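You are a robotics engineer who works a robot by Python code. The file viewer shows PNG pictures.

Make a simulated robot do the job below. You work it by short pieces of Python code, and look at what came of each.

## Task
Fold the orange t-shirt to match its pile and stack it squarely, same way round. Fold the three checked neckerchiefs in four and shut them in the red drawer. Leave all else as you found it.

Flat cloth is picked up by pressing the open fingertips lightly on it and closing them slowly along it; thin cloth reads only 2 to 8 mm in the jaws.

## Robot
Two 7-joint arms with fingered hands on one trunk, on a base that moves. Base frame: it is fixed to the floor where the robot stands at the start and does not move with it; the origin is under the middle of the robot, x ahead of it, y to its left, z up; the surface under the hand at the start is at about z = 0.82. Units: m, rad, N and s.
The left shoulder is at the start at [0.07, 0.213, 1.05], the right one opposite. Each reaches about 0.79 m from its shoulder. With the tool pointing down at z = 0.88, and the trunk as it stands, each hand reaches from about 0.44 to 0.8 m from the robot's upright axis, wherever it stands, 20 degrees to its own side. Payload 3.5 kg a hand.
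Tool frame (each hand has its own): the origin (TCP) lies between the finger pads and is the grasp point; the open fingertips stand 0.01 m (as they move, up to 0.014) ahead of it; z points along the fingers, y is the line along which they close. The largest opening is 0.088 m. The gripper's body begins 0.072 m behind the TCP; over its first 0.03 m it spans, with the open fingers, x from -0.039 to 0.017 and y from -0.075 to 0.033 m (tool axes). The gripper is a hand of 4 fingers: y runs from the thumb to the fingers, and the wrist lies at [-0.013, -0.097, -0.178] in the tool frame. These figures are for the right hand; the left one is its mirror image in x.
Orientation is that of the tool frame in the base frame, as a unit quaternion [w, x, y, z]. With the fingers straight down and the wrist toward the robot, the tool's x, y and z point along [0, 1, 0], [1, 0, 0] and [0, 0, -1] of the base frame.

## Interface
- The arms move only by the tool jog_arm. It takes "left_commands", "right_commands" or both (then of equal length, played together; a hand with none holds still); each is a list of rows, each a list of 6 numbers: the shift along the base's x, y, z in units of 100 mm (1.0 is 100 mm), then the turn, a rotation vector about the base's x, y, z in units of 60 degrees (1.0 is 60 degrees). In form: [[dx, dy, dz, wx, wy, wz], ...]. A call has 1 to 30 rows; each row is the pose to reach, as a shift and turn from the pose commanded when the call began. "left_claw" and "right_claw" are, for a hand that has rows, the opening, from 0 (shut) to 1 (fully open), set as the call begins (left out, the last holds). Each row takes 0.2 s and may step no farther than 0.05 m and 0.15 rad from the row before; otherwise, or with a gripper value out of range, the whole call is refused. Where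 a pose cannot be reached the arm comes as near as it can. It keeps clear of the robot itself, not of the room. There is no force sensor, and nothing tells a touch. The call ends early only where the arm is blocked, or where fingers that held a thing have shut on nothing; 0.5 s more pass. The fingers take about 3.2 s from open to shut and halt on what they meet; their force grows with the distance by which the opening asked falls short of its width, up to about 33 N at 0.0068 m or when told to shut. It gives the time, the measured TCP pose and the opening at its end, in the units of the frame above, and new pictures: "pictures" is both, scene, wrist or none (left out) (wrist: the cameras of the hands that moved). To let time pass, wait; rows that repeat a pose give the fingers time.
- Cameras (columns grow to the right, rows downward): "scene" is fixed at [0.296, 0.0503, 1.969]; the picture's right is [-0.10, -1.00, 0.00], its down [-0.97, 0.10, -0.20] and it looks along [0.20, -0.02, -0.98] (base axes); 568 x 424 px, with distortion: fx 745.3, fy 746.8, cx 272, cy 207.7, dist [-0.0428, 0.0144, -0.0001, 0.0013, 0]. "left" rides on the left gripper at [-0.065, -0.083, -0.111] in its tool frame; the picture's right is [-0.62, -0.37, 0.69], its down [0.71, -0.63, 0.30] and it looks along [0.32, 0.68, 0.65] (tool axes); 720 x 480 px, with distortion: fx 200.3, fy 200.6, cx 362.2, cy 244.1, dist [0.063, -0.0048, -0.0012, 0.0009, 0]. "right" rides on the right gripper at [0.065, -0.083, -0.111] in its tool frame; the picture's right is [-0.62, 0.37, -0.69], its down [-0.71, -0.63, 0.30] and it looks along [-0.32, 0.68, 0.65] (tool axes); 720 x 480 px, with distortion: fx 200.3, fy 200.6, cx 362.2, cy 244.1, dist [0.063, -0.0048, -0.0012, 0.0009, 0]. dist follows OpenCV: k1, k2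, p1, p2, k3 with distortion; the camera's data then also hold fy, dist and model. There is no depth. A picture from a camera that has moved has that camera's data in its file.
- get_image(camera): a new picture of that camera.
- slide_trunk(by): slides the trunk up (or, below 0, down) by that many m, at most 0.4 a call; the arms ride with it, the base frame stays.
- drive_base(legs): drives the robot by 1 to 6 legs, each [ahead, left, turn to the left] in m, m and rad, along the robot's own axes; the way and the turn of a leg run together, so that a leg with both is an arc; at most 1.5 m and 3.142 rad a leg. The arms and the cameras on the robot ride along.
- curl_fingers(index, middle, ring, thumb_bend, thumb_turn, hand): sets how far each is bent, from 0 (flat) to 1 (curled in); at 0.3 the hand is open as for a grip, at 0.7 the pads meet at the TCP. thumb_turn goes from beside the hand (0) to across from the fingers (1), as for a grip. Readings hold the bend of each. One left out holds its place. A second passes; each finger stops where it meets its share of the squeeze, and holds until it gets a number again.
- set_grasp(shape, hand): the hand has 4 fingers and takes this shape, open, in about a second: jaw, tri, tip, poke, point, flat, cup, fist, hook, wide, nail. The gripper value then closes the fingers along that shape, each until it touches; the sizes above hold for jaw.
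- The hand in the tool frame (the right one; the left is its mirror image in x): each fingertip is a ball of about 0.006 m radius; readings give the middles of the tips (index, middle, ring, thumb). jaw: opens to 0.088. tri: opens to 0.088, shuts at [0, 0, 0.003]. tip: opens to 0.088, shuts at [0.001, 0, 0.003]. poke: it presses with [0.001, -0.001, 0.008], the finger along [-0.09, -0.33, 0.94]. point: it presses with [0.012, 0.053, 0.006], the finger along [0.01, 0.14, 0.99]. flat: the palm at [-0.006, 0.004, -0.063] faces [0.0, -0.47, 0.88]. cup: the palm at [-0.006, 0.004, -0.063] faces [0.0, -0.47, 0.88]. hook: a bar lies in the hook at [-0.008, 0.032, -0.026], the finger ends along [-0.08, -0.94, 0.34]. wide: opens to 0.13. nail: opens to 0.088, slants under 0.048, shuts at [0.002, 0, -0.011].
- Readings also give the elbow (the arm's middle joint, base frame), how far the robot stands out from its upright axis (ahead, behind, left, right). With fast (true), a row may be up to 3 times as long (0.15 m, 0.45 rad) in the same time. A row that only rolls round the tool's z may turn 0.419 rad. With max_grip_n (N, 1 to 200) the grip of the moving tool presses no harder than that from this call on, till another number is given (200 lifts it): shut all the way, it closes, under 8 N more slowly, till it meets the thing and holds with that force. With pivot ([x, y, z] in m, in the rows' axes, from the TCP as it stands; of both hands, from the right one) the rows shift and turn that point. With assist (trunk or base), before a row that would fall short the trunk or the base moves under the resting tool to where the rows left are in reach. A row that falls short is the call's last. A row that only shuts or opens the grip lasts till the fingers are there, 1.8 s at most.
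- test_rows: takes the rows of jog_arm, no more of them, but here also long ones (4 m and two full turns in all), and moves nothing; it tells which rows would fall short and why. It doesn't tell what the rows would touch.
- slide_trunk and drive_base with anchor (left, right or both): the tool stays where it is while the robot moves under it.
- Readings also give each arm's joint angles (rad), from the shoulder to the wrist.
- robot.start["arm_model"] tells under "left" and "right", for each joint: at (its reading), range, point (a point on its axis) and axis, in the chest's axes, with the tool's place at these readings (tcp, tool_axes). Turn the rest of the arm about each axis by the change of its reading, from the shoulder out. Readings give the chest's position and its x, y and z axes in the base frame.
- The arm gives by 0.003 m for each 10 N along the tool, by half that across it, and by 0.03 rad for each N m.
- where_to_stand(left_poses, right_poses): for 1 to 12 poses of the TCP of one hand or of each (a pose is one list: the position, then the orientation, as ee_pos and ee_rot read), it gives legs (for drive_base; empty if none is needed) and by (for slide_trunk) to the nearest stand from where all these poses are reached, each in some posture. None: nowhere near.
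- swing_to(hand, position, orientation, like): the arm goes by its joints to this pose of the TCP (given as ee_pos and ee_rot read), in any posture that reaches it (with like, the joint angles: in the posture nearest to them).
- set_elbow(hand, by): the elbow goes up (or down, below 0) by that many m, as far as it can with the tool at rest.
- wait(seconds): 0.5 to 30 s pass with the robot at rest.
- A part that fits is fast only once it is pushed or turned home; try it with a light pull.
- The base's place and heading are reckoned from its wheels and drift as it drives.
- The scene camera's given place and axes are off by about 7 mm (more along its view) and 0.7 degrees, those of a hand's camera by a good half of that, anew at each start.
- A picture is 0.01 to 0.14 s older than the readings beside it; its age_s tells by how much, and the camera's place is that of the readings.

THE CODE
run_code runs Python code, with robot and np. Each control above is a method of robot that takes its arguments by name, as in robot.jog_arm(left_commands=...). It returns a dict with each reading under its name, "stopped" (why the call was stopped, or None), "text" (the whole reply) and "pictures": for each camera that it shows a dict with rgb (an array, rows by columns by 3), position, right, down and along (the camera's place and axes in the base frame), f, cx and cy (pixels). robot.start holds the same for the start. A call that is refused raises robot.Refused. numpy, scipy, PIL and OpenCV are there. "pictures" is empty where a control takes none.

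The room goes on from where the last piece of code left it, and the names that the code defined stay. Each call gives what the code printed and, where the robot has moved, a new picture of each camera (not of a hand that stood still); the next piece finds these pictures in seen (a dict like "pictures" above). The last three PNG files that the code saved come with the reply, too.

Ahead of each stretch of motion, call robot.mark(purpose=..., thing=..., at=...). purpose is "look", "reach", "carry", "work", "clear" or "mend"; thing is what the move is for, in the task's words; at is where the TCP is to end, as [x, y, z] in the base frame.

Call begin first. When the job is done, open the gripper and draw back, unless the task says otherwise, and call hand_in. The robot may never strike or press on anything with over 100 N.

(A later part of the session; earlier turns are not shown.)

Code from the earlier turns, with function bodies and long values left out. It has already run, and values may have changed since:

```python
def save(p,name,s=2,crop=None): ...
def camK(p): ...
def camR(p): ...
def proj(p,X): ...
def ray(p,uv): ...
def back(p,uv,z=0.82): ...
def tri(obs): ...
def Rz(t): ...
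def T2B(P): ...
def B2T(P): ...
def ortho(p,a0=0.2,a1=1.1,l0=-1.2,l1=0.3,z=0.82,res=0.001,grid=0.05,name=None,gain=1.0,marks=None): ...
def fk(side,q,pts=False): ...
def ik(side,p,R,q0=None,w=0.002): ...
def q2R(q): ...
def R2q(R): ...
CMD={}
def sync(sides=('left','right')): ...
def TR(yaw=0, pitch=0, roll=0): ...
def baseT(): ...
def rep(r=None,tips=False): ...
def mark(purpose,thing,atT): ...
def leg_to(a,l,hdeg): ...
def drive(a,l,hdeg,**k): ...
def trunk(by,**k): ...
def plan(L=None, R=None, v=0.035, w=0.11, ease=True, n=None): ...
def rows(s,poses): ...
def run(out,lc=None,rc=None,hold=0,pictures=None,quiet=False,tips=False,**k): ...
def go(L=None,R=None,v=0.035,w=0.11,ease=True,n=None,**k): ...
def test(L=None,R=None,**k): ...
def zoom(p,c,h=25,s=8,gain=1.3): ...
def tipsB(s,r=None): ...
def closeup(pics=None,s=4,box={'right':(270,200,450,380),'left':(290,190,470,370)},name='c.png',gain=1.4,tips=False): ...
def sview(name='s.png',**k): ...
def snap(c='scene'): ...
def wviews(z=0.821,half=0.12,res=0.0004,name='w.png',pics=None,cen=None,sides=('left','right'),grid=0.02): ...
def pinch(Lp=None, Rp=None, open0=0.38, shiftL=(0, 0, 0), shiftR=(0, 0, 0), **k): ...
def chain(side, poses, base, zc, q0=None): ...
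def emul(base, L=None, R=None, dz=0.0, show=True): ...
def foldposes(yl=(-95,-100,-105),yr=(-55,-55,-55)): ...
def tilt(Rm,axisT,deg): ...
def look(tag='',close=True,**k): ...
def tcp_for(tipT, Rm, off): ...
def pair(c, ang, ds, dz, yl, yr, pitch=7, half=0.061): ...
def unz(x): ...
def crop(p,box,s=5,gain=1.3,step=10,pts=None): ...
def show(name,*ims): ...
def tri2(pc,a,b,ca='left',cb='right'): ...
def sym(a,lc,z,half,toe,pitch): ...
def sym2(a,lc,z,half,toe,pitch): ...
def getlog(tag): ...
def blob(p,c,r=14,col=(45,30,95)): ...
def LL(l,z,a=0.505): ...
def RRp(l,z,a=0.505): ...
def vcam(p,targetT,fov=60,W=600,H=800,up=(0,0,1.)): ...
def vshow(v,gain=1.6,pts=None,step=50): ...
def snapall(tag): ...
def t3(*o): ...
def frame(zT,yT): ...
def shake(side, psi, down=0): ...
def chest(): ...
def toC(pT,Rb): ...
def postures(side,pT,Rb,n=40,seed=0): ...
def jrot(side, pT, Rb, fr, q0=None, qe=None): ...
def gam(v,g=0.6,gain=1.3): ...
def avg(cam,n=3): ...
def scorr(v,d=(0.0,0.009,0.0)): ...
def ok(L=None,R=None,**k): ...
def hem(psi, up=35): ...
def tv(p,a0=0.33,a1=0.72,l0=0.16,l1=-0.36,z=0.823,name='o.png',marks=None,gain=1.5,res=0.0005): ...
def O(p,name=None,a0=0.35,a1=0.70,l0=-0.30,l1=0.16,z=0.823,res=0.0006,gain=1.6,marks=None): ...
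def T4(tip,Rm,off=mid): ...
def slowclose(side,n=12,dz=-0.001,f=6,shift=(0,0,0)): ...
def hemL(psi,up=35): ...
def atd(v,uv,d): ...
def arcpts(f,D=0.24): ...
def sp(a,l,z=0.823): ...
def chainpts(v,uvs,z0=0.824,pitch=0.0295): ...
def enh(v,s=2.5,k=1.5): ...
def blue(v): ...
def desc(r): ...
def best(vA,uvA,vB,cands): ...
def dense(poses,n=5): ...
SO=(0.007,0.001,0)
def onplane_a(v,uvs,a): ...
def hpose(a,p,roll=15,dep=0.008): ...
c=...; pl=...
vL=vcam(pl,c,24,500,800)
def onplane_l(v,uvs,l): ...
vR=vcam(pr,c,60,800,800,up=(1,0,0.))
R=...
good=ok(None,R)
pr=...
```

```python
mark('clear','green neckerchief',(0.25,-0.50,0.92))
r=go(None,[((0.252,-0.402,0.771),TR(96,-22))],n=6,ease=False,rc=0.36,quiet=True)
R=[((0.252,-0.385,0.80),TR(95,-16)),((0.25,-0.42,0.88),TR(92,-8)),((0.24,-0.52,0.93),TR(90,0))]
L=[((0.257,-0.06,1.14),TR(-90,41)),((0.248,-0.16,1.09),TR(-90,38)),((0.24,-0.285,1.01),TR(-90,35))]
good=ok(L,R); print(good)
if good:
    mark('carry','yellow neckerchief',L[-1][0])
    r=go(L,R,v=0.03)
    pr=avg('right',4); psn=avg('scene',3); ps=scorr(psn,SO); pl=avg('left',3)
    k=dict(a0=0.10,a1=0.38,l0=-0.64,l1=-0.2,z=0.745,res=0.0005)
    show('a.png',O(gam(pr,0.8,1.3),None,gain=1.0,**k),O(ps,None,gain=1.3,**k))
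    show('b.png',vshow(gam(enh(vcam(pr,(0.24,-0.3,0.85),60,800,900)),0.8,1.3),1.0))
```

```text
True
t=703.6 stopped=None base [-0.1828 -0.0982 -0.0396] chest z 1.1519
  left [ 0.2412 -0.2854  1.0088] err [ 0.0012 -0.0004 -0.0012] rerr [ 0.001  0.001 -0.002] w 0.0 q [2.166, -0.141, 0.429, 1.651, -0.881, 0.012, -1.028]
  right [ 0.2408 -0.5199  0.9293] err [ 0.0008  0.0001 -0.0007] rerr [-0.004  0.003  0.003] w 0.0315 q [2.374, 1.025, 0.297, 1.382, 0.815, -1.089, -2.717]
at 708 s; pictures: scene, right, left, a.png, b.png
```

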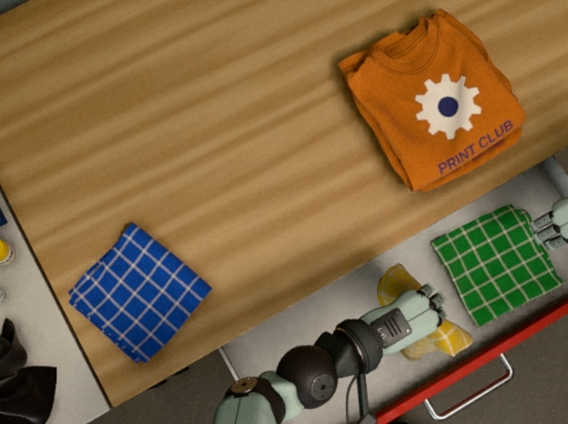

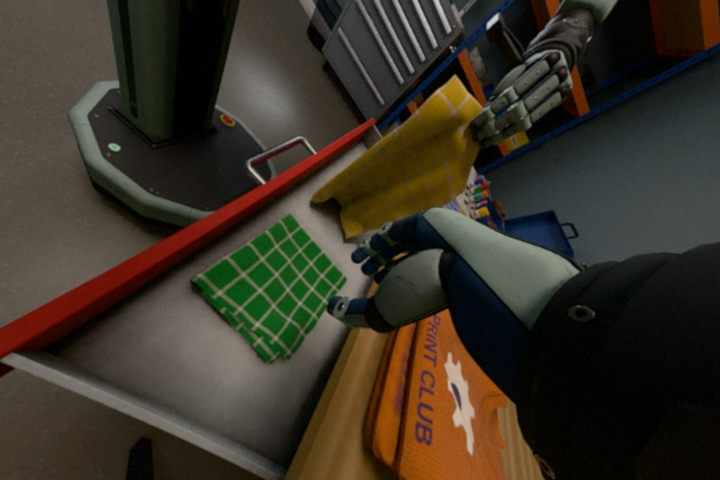

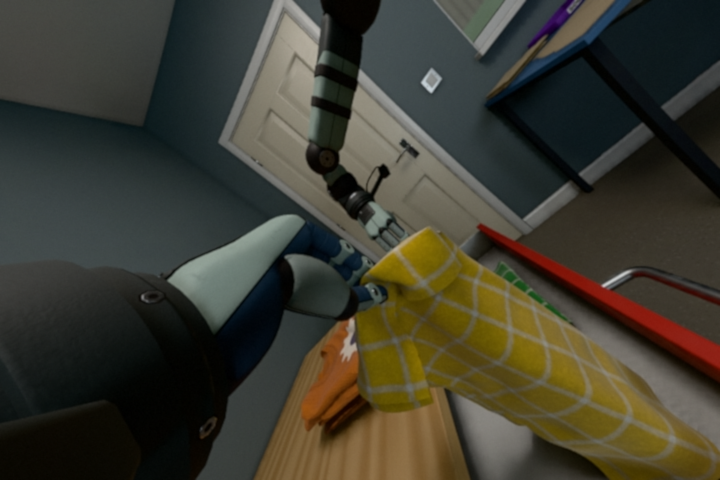

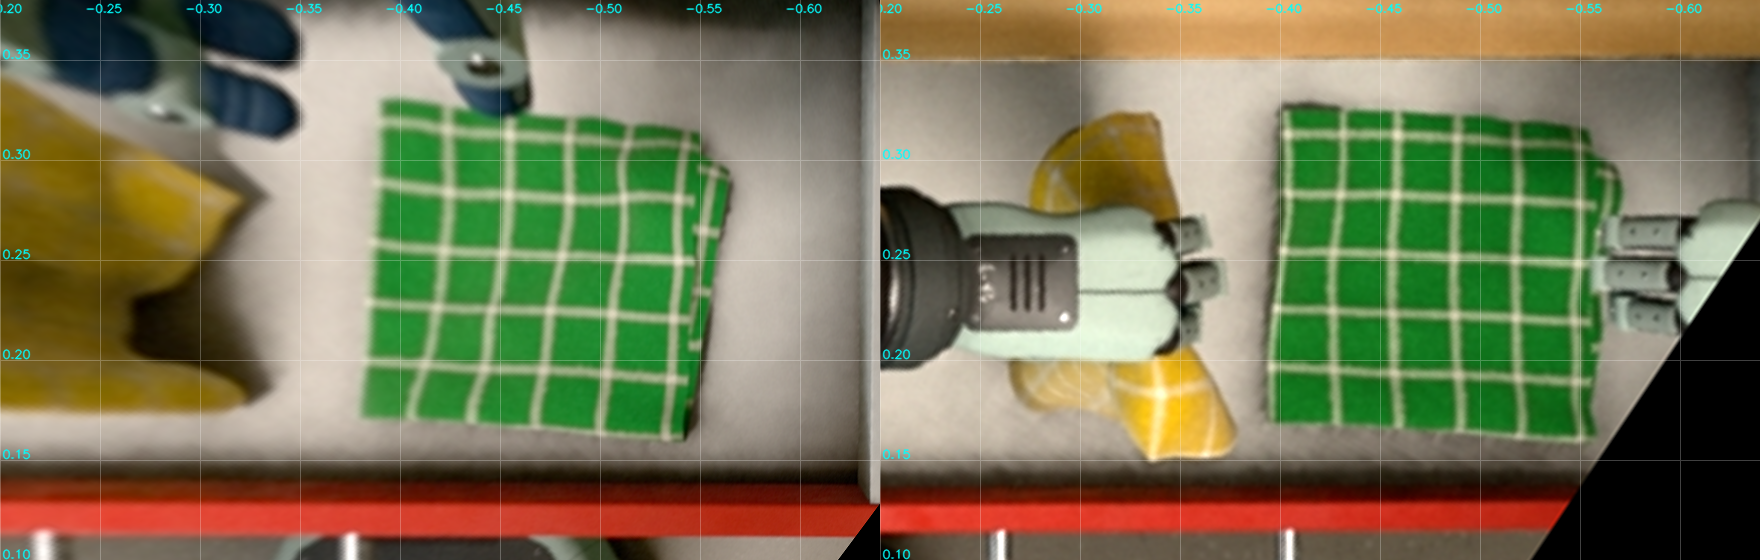

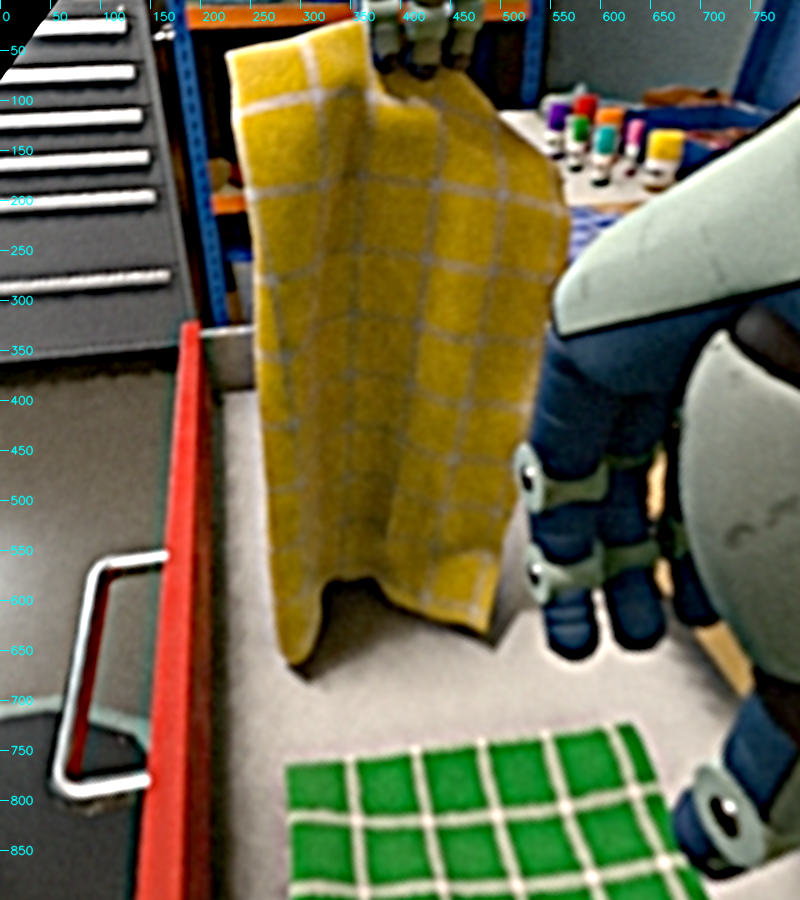

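```python
L=[((0.248,-0.272,0.993),TR(-90,35)),((0.25,-0.235,0.978),TR(-90,35)),((0.25,-0.18,0.95),TR(-90,33)),((0.25,-0.11,0.90),TR(-90,28)),((0.25,-0.045,0.845),TR(-90,20))]
good=ok(L); print(good)
if good:
    mark('work','yellow neckerchief',L[-1][0])
    r=go(L,v=0.02)
    pr=avg('right',4); psn=avg('scene',3); ps=scorr(psn,SO); pl=avg('left',3)
    k=dict(a0=0.10,a1=0.38,l0=-0.36,l1=0.02,z=0.745,res=0.0006)
    show('a.png',O(gam(pl,0.8,1.3),None,gain=1.0,**k),O(ps,None,gain=1.3,**k),O(gam(pr,0.8,1.3),None,gain=1.0,**k))
```

```text
True
t=716.5 stopped=None base [-0.1828 -0.0982 -0.0396] chest z 1.1518
  left [ 0.2509 -0.0447  0.8439] err [ 0.0009  0.0003 -0.0011] rerr [0.001 0.004 0.001] w 0.0 q [1.923, 0.141, -0.052, 1.702, -1.026, -0.243, -1.466]
  right [ 0.2411 -0.5199  0.9292] err [ 0.0011  0.0001 -0.0008] rerr [-0.004  0.003  0.003] w 0.0315 q [2.372, 1.023, 0.297, 1.379, 0.813, -1.091, -2.719]
at 717 s; pictures: scene, left, a.png
```

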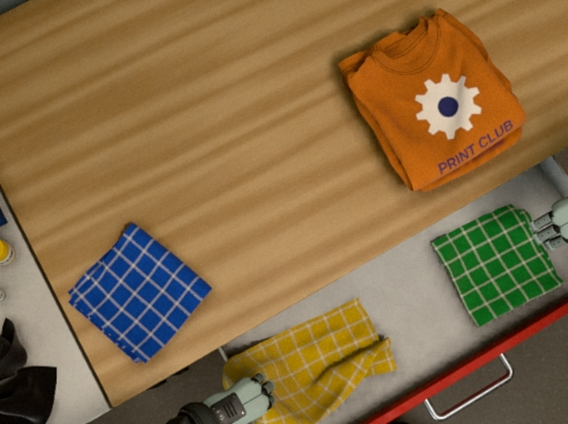

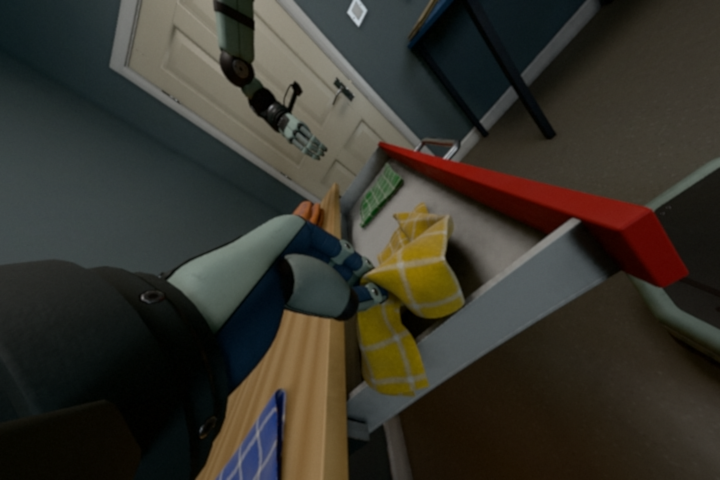

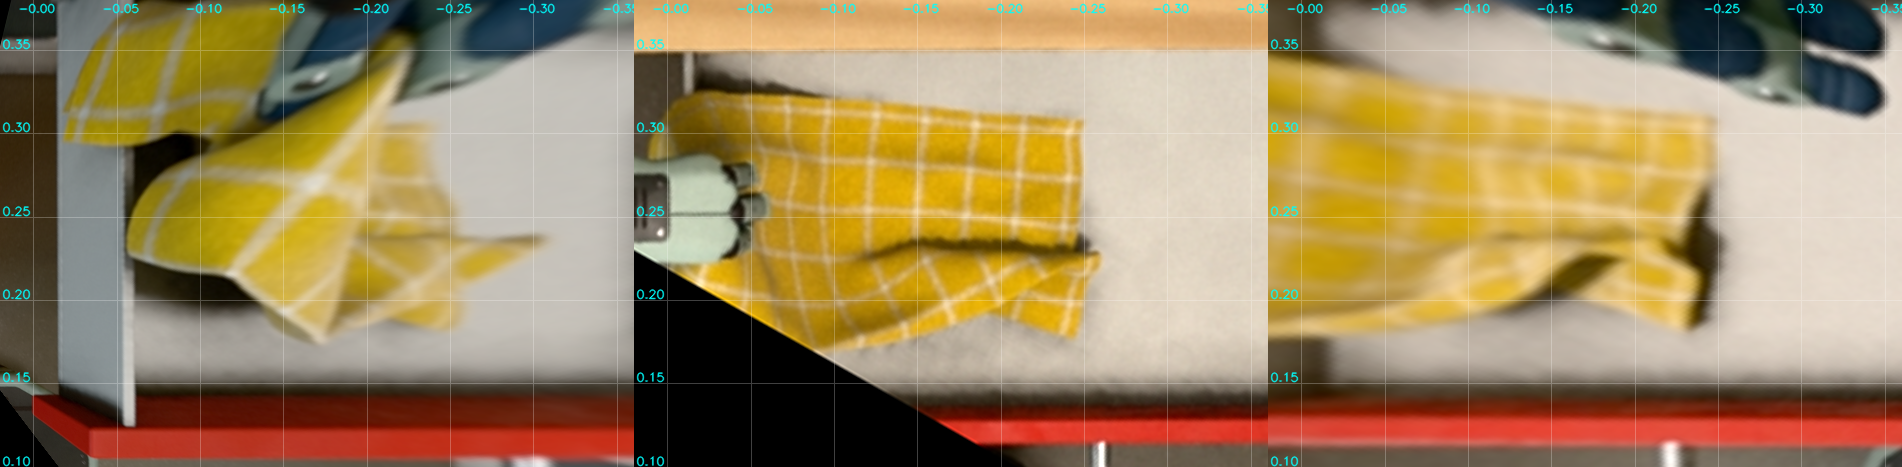

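```python
pr=avg('right',10); psn=avg('scene',6); ps=scorr(psn,SO)
v=vcam(pr,(0.23,-0.18,0.78),26,1000,900); vs=vcam(ps,(0.24,-0.16,0.76),11,900,900,up=(1,0,0.))
show('a.png',vshow(gam(enh(v,4),0.8,1.3),1.0),vshow(gam(enh(vs,3),0.8,1.2),1.0))
```

```text
at 717 s; pictures: a.png
```

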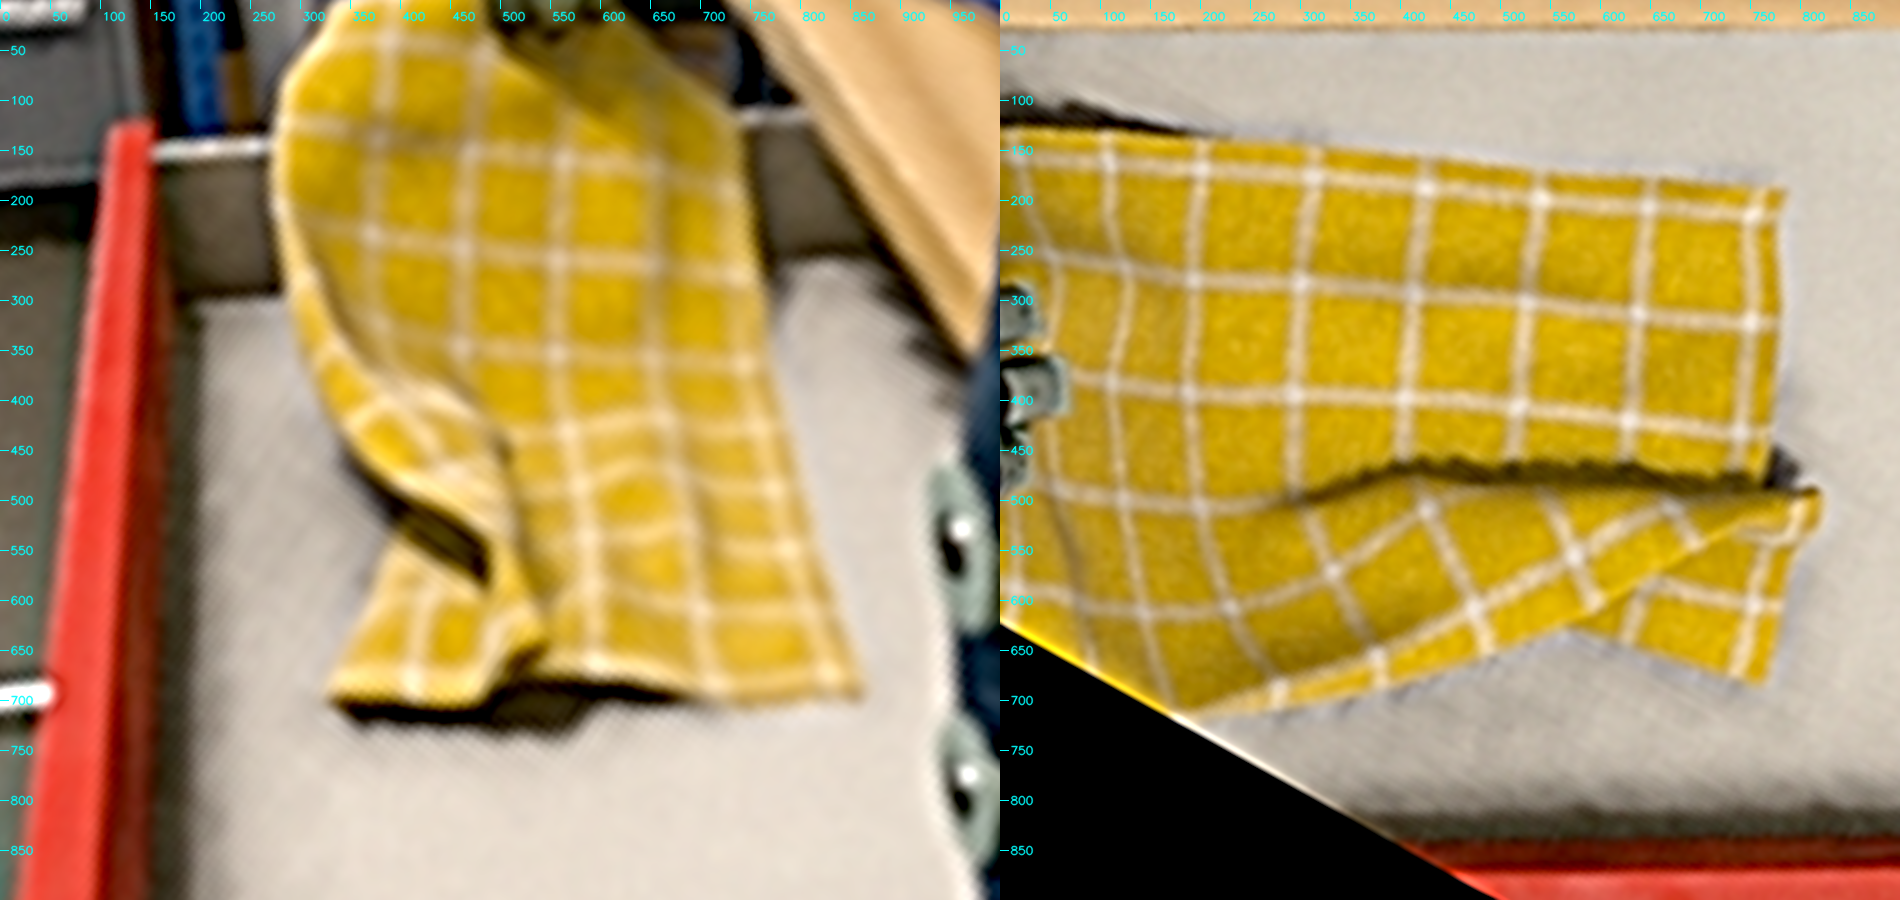

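```python
L=[((0.249,-0.09,0.838),TR(-91,8)),((0.247,-0.135,0.816),TR(-92,-6)),((0.245,-0.165,0.79),TR(-93,-18)),((0.244,-0.175,0.775),TR(-93,-22))]
good=ok(L); print(good)
if good:
    mark('work','yellow neckerchief',L[-1][0])
    r=go(L,v=0.018)
    pr=avg('right',4); psn=avg('scene',3); ps=scorr(psn,SO); pl=avg('left',3)
    k=dict(a0=0.10,a1=0.38,l0=-0.30,l1=0.0,z=0.75,res=0.0005)
    show('a.png',O(gam(pl,0.8,1.3),None,gain=1.0,**k),O(ps,None,gain=1.3,**k),vshow(gam(enh(vcam(pr,(0.23,-0.18,0.77),26,600,560),3),0.8,1.3),1.0))
```

```text
True
t=720.6 stopped=None base [-0.1828 -0.0982 -0.0396] chest z 1.1512
  left [ 0.2452 -0.1749  0.7744] err [ 0.0012  0.0001 -0.0006] rerr [-0.001  0.001  0.004] w 0.0 q [1.716, -0.178, 0.855, 1.354, 0.588, -0.283, -1.527]
  right [ 0.2412 -0.5197  0.9293] err [ 0.0012  0.0003 -0.0007] rerr [-0.004  0.003  0.003] w 0.0315 q [2.375, 1.023, 0.297, 1.382, 0.817, -1.089, -2.716]
at 721 s; pictures: scene, left, a.png
```

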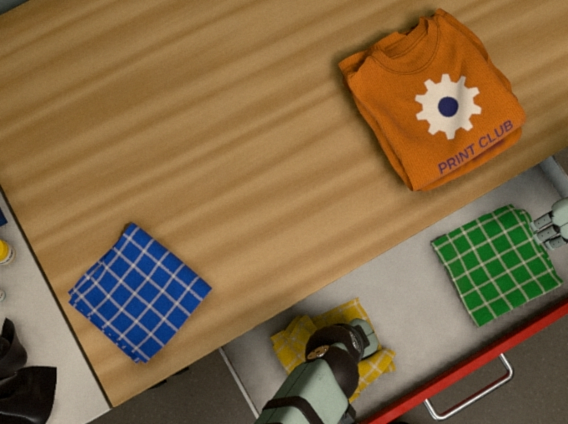

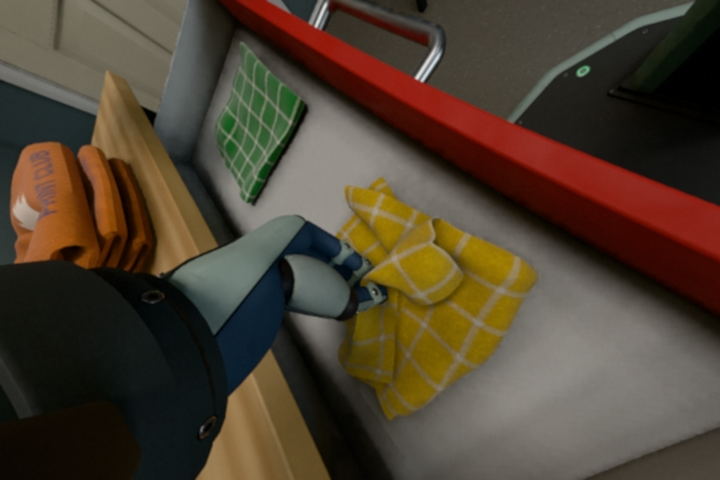

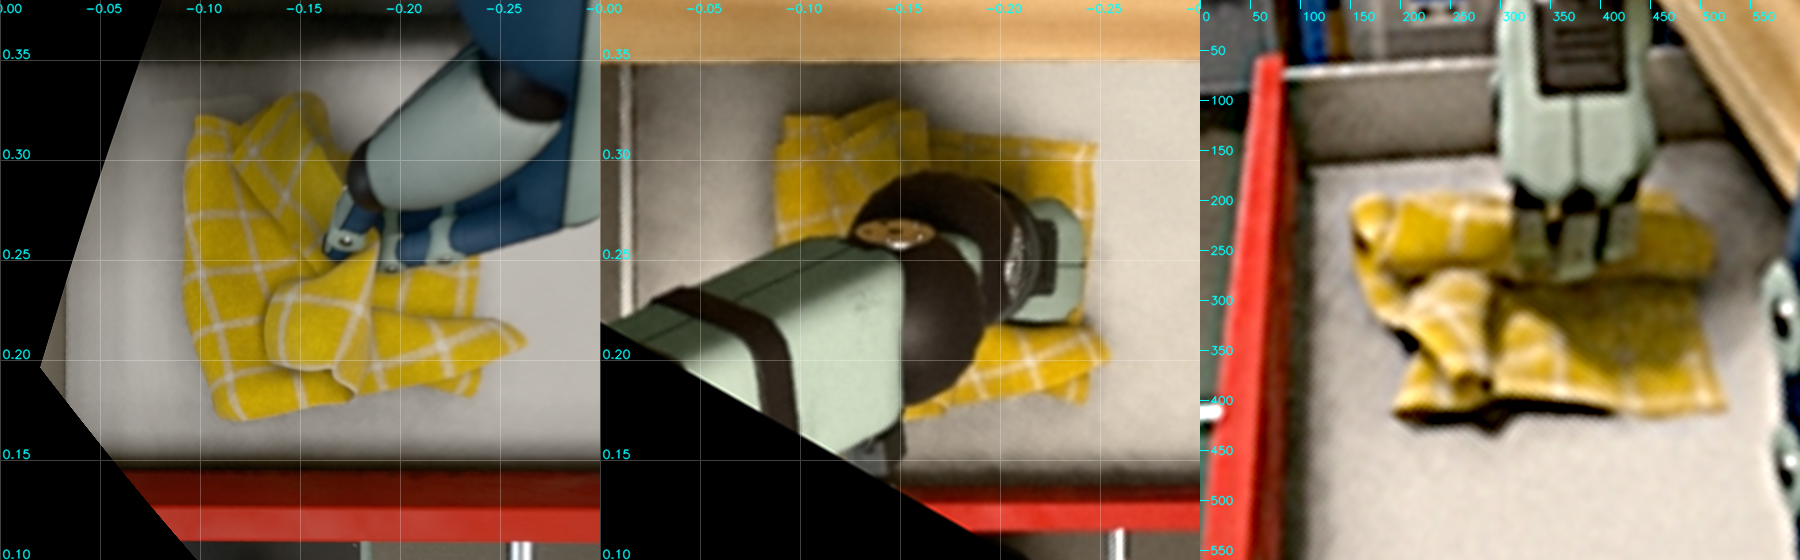

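```python
pl=avg('left',8)
v=vcam(pl,(0.245,-0.14,0.755),55,1000,1000,up=(1,0,0.)); vs=vcam(ps,(0.28,-0.15,0.755),8,800,1000,up=(1,0,0.))
show('a.png',vshow(gam(enh(v,3),0.8,1.5),1.0),vshow(gam(enh(vs,4),0.8,1.3),1.0)); print(B2T(pl['position']))
```

```text
[ 0.1816 -0.1358  0.9083]
at 721 s; pictures: a.png
```

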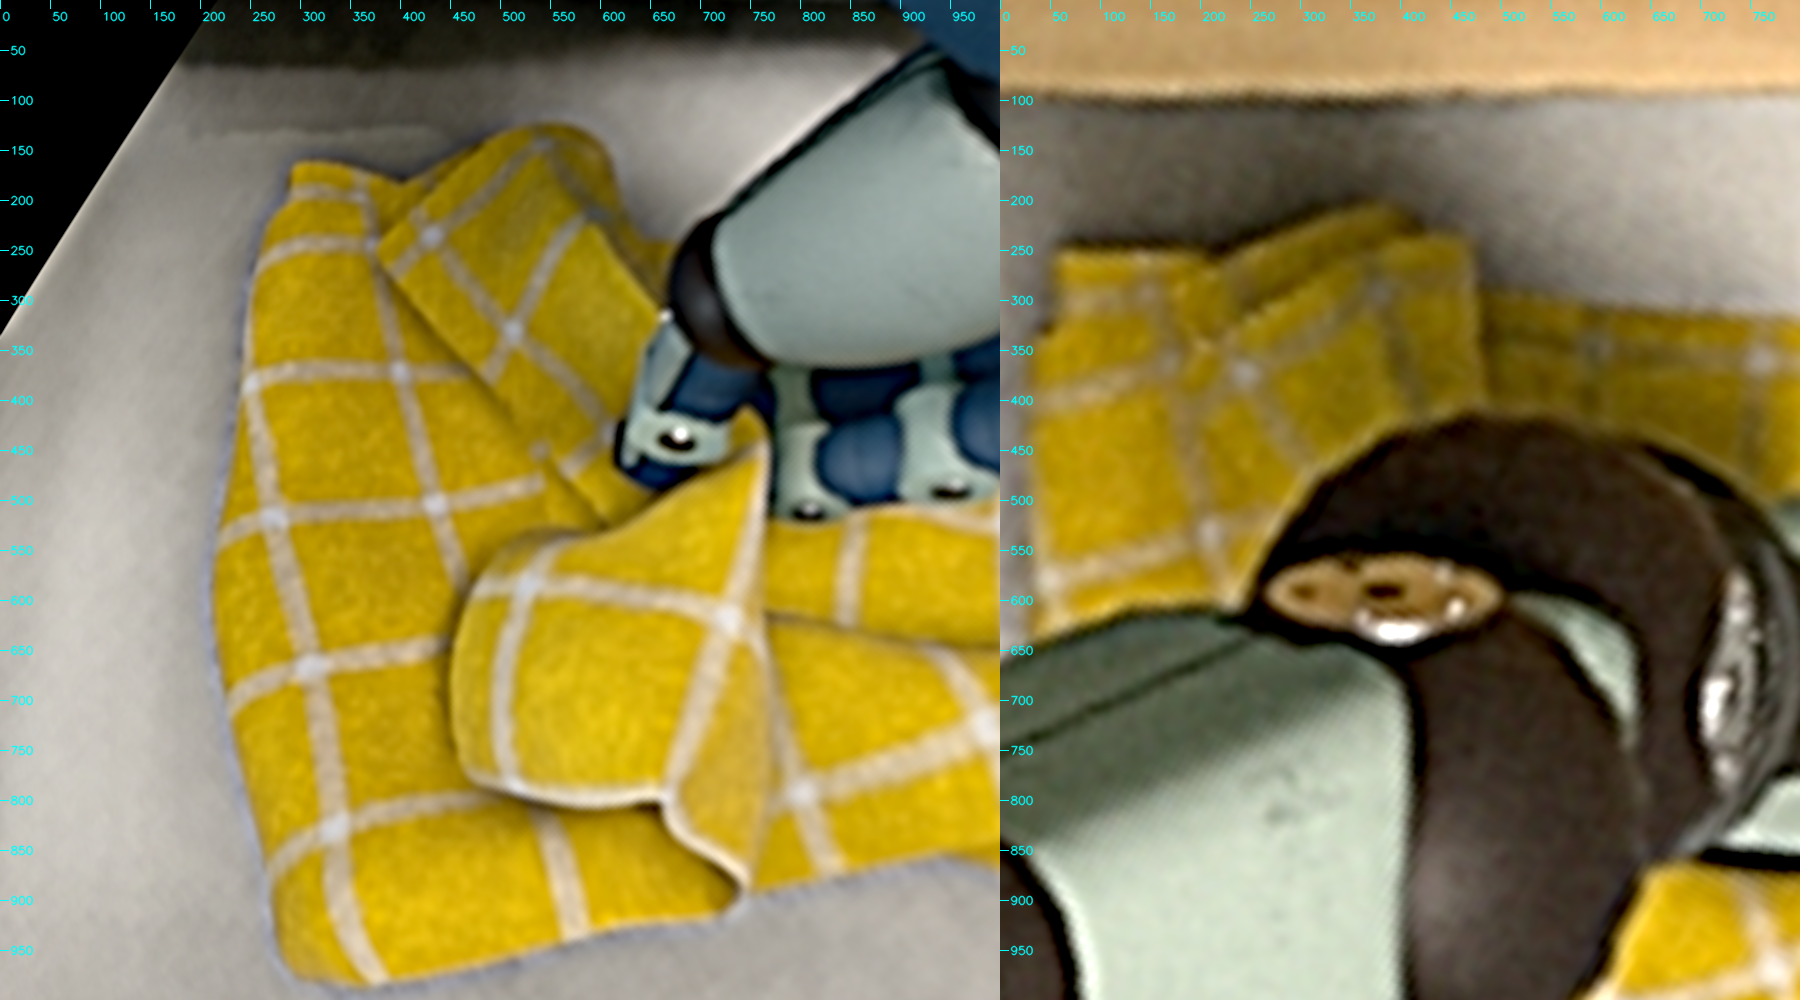

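```python
L=[((0.24,-0.135,0.815),TR(-98,-10)),((0.232,-0.105,0.828),TR(-105,-2)),((0.228,-0.135,0.805),TR(-108,-12)),((0.226,-0.168,0.777),TR(-109,-22))]
good=ok(L); print(good)
if good:
    mark('mend','yellow neckerchief',L[-1][0])
    r=go(L,v=0.018)
    psn=avg('scene',3); ps=scorr(psn,SO); pl=avg('left',5)
    v=vcam(pl,(0.24,-0.14,0.755),58,1000,1000,up=(1,0,0.))
    show('a.png',vshow(gam(enh(v,3),0.8,1.5),1.0),O(ps,None,0.10,0.38,-0.30,0.0,z=0.75,res=0.0004,gain=1.3))
```

```text
True
t=723.3 stopped=None base [-0.1828 -0.0982 -0.0396] chest z 1.1516
  left [ 0.2269 -0.1686  0.7759] err [ 0.0009 -0.0006 -0.0011] rerr [-0.002  0.003  0.002] w 0.0 q [1.756, -0.185, 0.817, 1.429, 0.532, -0.333, -1.733]
  right [ 0.2412 -0.52    0.9291] err [ 0.0012  0.     -0.0009] rerr [-0.004  0.003  0.003] w 0.0315 q [2.374, 1.023, 0.298, 1.382, 0.815, -1.089, -2.716]
at 724 s; pictures: scene, left, a.png
```

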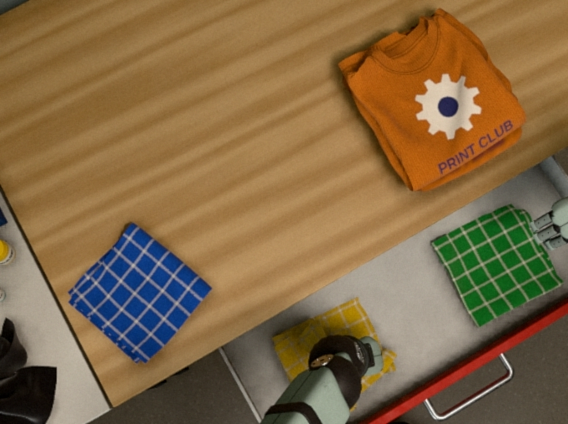

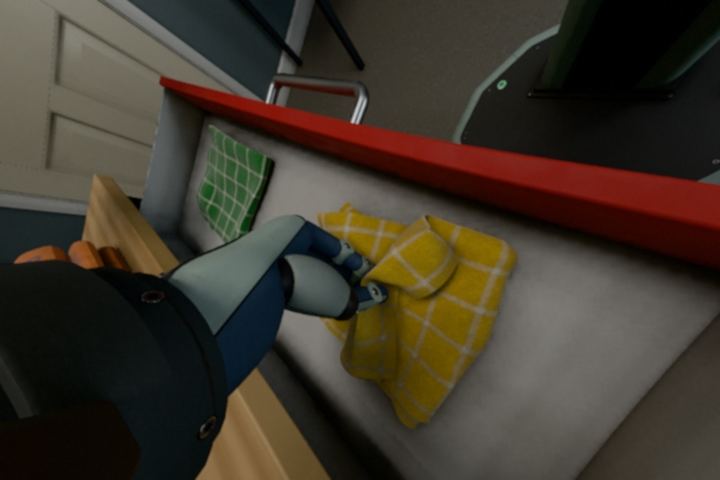

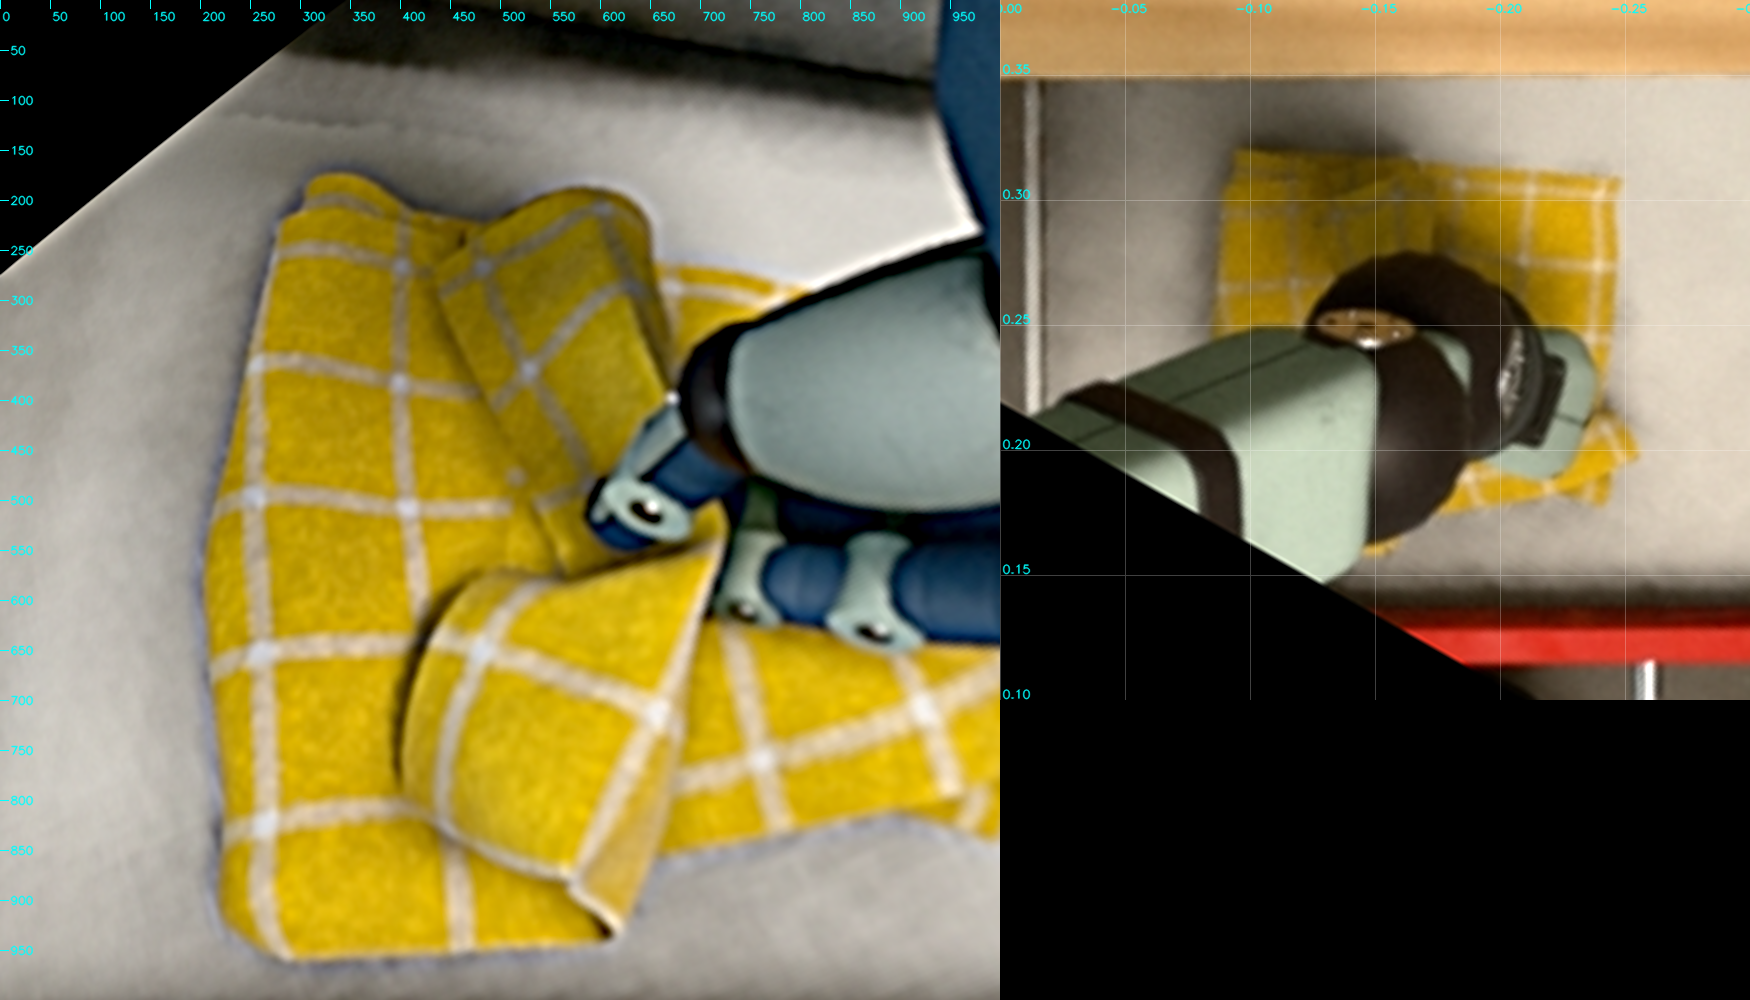

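```python
mark('work','yellow neckerchief',(0.229,-0.15,0.779))
r=go([((0.228,-0.157,0.786),TR(-109,-20)),((0.229,-0.15,0.779),TR(-109,-22))],v=0.008,quiet=True)
mark('clear','yellow neckerchief',(0.238,-0.105,0.815))
r=go([((0.229,-0.155,0.785),TR(-109,-20))],n=6,ease=False,lc=0.42,quiet=True)
r=go([((0.231,-0.15,0.82),TR(-103,-12)),((0.238,-0.105,0.815),TR(-92,4))],v=0.022,tips=True)
psn=avg('scene',3); ps=scorr(psn,SO); pl=avg('left',5); pr=avg('right',4)
k=dict(a0=0.10,a1=0.38,l0=-0.30,l1=0.0,z=0.746,res=0.0004)
show('a.png',O(gam(pl,0.8,1.4),None,gain=1.0,**k),vshow(gam(enh(vcam(pr,(0.23,-0.18,0.77),26,750,700),3),0.8,1.3),1.0))
```

```text
t=728.3 stopped=None base [-0.1828 -0.0982 -0.0396] chest z 1.1516
  left [ 0.2386 -0.1049  0.8146] err [ 0.0006  0.0001 -0.0004] rerr [ 0.001  0.001 -0.002] w 0.0361 q [1.724, 0.41, 0.869, 1.766, 0.22, -0.209, -1.784]
     bend [0.53, 0.53, 0.53, 0.55, 1.0] tipsT [[0.2326, -0.1284, 0.8137], [0.2462, -0.1308, 0.813], [0.2611, -0.13, 0.8164], [0.2395, -0.08, 0.8094]]
  right [ 0.2411 -0.5201  0.929 ] err [ 0.0011 -0.0001 -0.001 ] rerr [-0.004  0.003  0.003] w 0.0315 q [2.37, 1.023, 0.297, 1.377, 0.813, -1.093, -2.719]
     bend [0.55, 0.56, 0.56, 0.56, 1.0] tipsT [[0.2357, -0.4984, 0.9247], [0.2501, -0.498, 0.9253], [0.2638, -0.498, 0.9288], [0.2411, -0.5429, 0.9264]]
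at 728 s; pictures: scene, left, a.png
```

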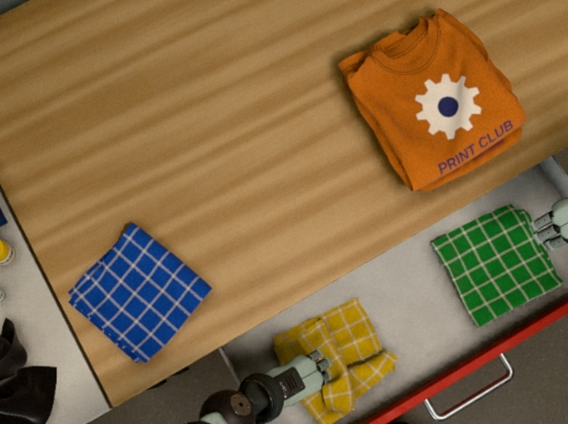

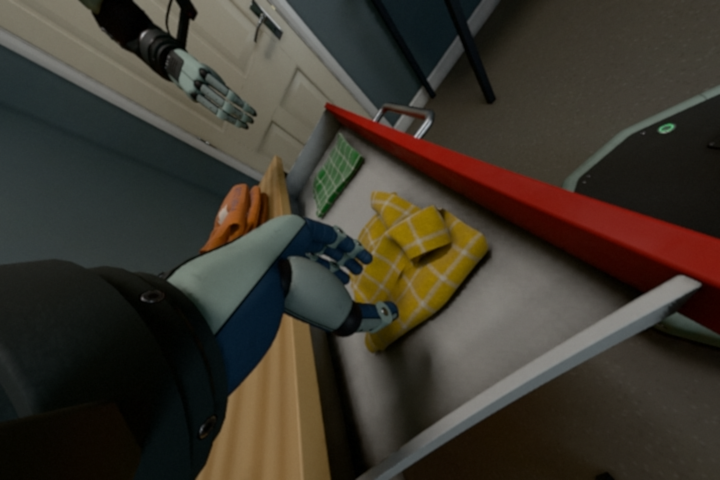

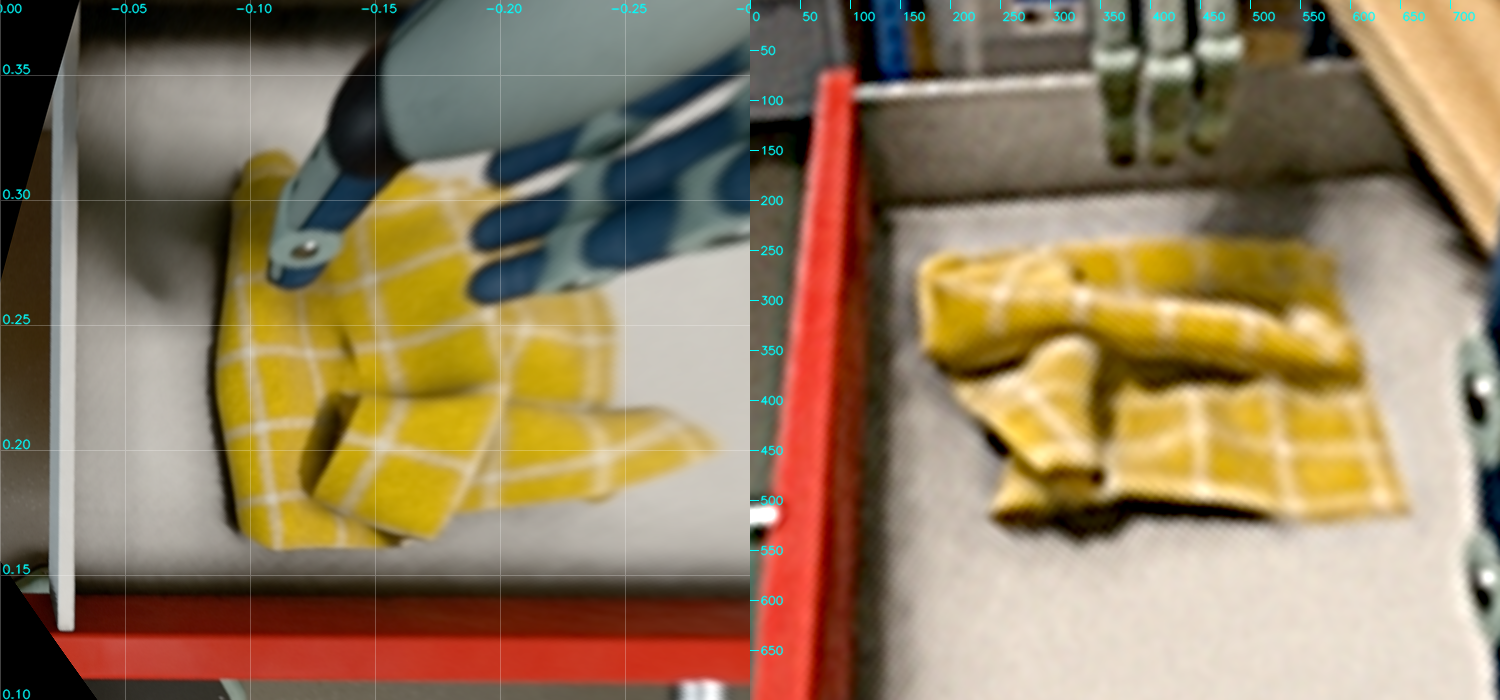

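```python
PY=TR(-91,4)
L=[((0.237,-0.0965,0.775),PY),((0.237,-0.0955,0.751),PY)]
print(ok(L))
mark('reach','yellow neckerchief',L[-1][0])
r=go(L,v=0.014,lc=0.36,tips=True)
pl=avg('left',4)
show('a.png',vshow(gam(enh(vcam(pl,(0.237,-0.10,0.755),50,900,800),3),0.8,1.5),1.0))
```

```text
True
t=729.8 stopped=None base [-0.1828 -0.0982 -0.0396] chest z 1.1516
  left [ 0.2377 -0.0956  0.7509] err [ 0.0007 -0.0001 -0.0001] rerr [-0.    -0.002 -0.001] w 0.0315 q [1.576, 0.379, 0.803, 1.648, 0.124, -0.182, -1.868]
     bend [0.56, 0.56, 0.55, 0.56, 1.0] tipsT [[0.2319, -0.1174, 0.7493], [0.2465, -0.1178, 0.7491], [0.2602, -0.1187, 0.7525], [0.238, -0.0742, 0.7456]]
  right [ 0.2412 -0.5197  0.9293] err [ 0.0012  0.0003 -0.0007] rerr [-0.004  0.003  0.003] w 0.0315 q [2.372, 1.023, 0.297, 1.379, 0.813, -1.091, -2.719]
     bend [0.55, 0.56, 0.56, 0.56, 1.0] tipsT [[0.2358, -0.4981, 0.925], [0.2502, -0.4977, 0.9256], [0.2639, -0.4977, 0.9291], [0.2411, -0.5426, 0.9267]]
at 730 s; pictures: scene, left, a.png
```

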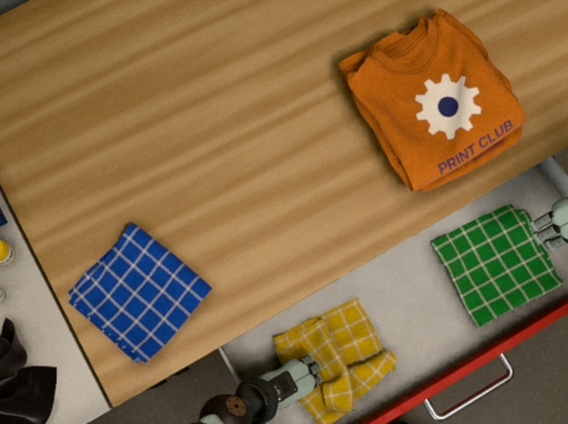

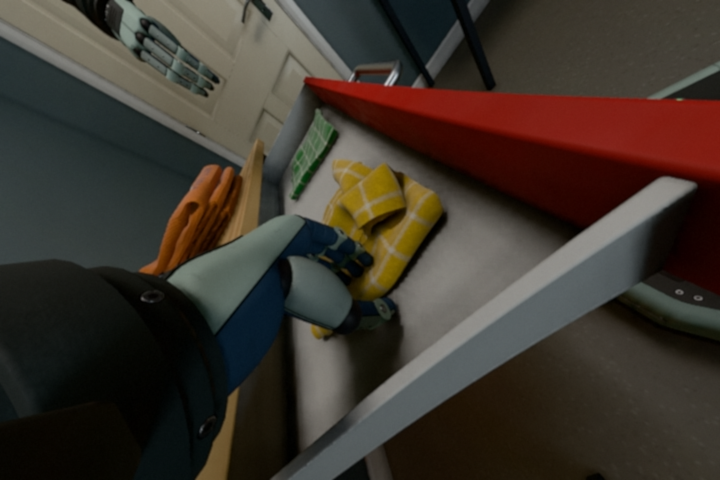

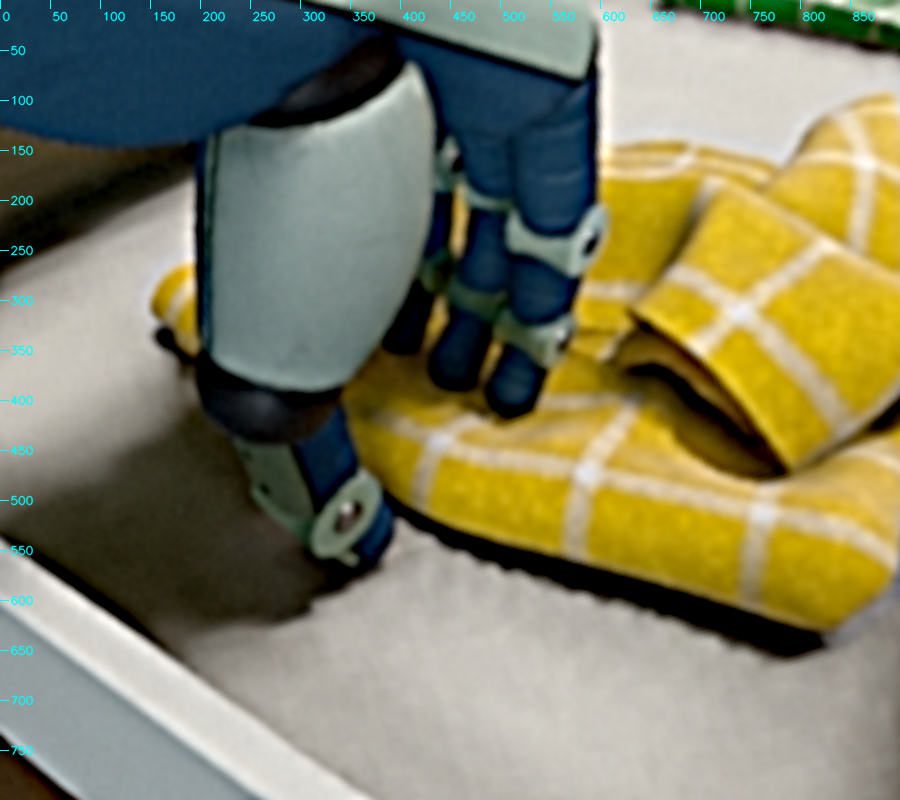

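```python
p,Rm=CMD['left']
rowsL=[(p+T2B(np.array([0,-0.014*min(1,i/6),-0.003])),Rm) for i in range(9)]
r=run({'left':rowsL},lc=0,max_grip_n=14,tips=True)
L=[((0.238,-0.125,0.80),TR(-91,6)),((0.24,-0.165,0.87),TR(-91,15)),((0.243,-0.215,0.925),TR(-91,25))]
mark('work','yellow neckerchief',L[-1][0])
r=go(L,v=0.022)
psn=avg('scene',3); ps=scorr(psn,SO); pl=avg('left',4); pr=avg('right',5)
c=(0.24,-0.21,0.84)
show('a.png',vshow(gam(enh(vcam(pl,c,80,650,800),3),0.8,1.4),1.0),vshow(gam(enh(vcam(pr,c,32,700,800),3),0.8,1.3),1.0),vshow(gam(enh(vcam(ps,c,12,600,800,up=(1,0,0.)),3),0.8,1.3),1.0))
```

```text
t=732.0 stopped=None base [-0.1829 -0.0983 -0.0396] chest z 1.1517
  left [ 0.2387 -0.11    0.7509] err [ 0.0017 -0.0005  0.0029] rerr [-0.001 -0.006 -0.003] w 0.0 q [1.557, 0.351, 0.838, 1.628, 0.147, -0.168, -1.861]
     bend [0.71, 0.71, 0.72, 0.7, 1.0] tipsT [[0.233, -0.109, 0.7479], [0.2472, -0.1128, 0.7474], [0.2628, -0.109, 0.75], [0.2394, -0.0984, 0.7459]]
  right [ 0.2407 -0.5198  0.9294] err [ 0.0007  0.0002 -0.0006] rerr [-0.004  0.003  0.003] w 0.0315 q [2.37, 1.021, 0.297, 1.377, 0.813, -1.093, -2.717]
     bend [0.55, 0.56, 0.56, 0.56, 1.0] tipsT [[0.2353, -0.4981, 0.9251], [0.2497, -0.4977, 0.9257], [0.2634, -0.4977, 0.9292], [0.2407, -0.5426, 0.9268]]
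t=735.0 stopped=None base [-0.1828 -0.0982 -0.0396] chest z 1.1509
  left [ 0.2441 -0.2151  0.9244] err [ 0.0011 -0.0001 -0.0006] rerr [-0.003  0.002 -0.003] w 0.0 q [1.703, 0.38, 1.084, 1.758, 0.035, -0.225, -1.646]
  right [ 0.2411 -0.5198  0.9293] err [ 0.0011  0.0002 -0.0007] rerr [-0.004  0.003  0.003] w 0.0315 q [2.358, 1.031, 0.333, 1.368, 0.864, -1.084, -2.749]
at 736 s; pictures: scene, left, a.png
```

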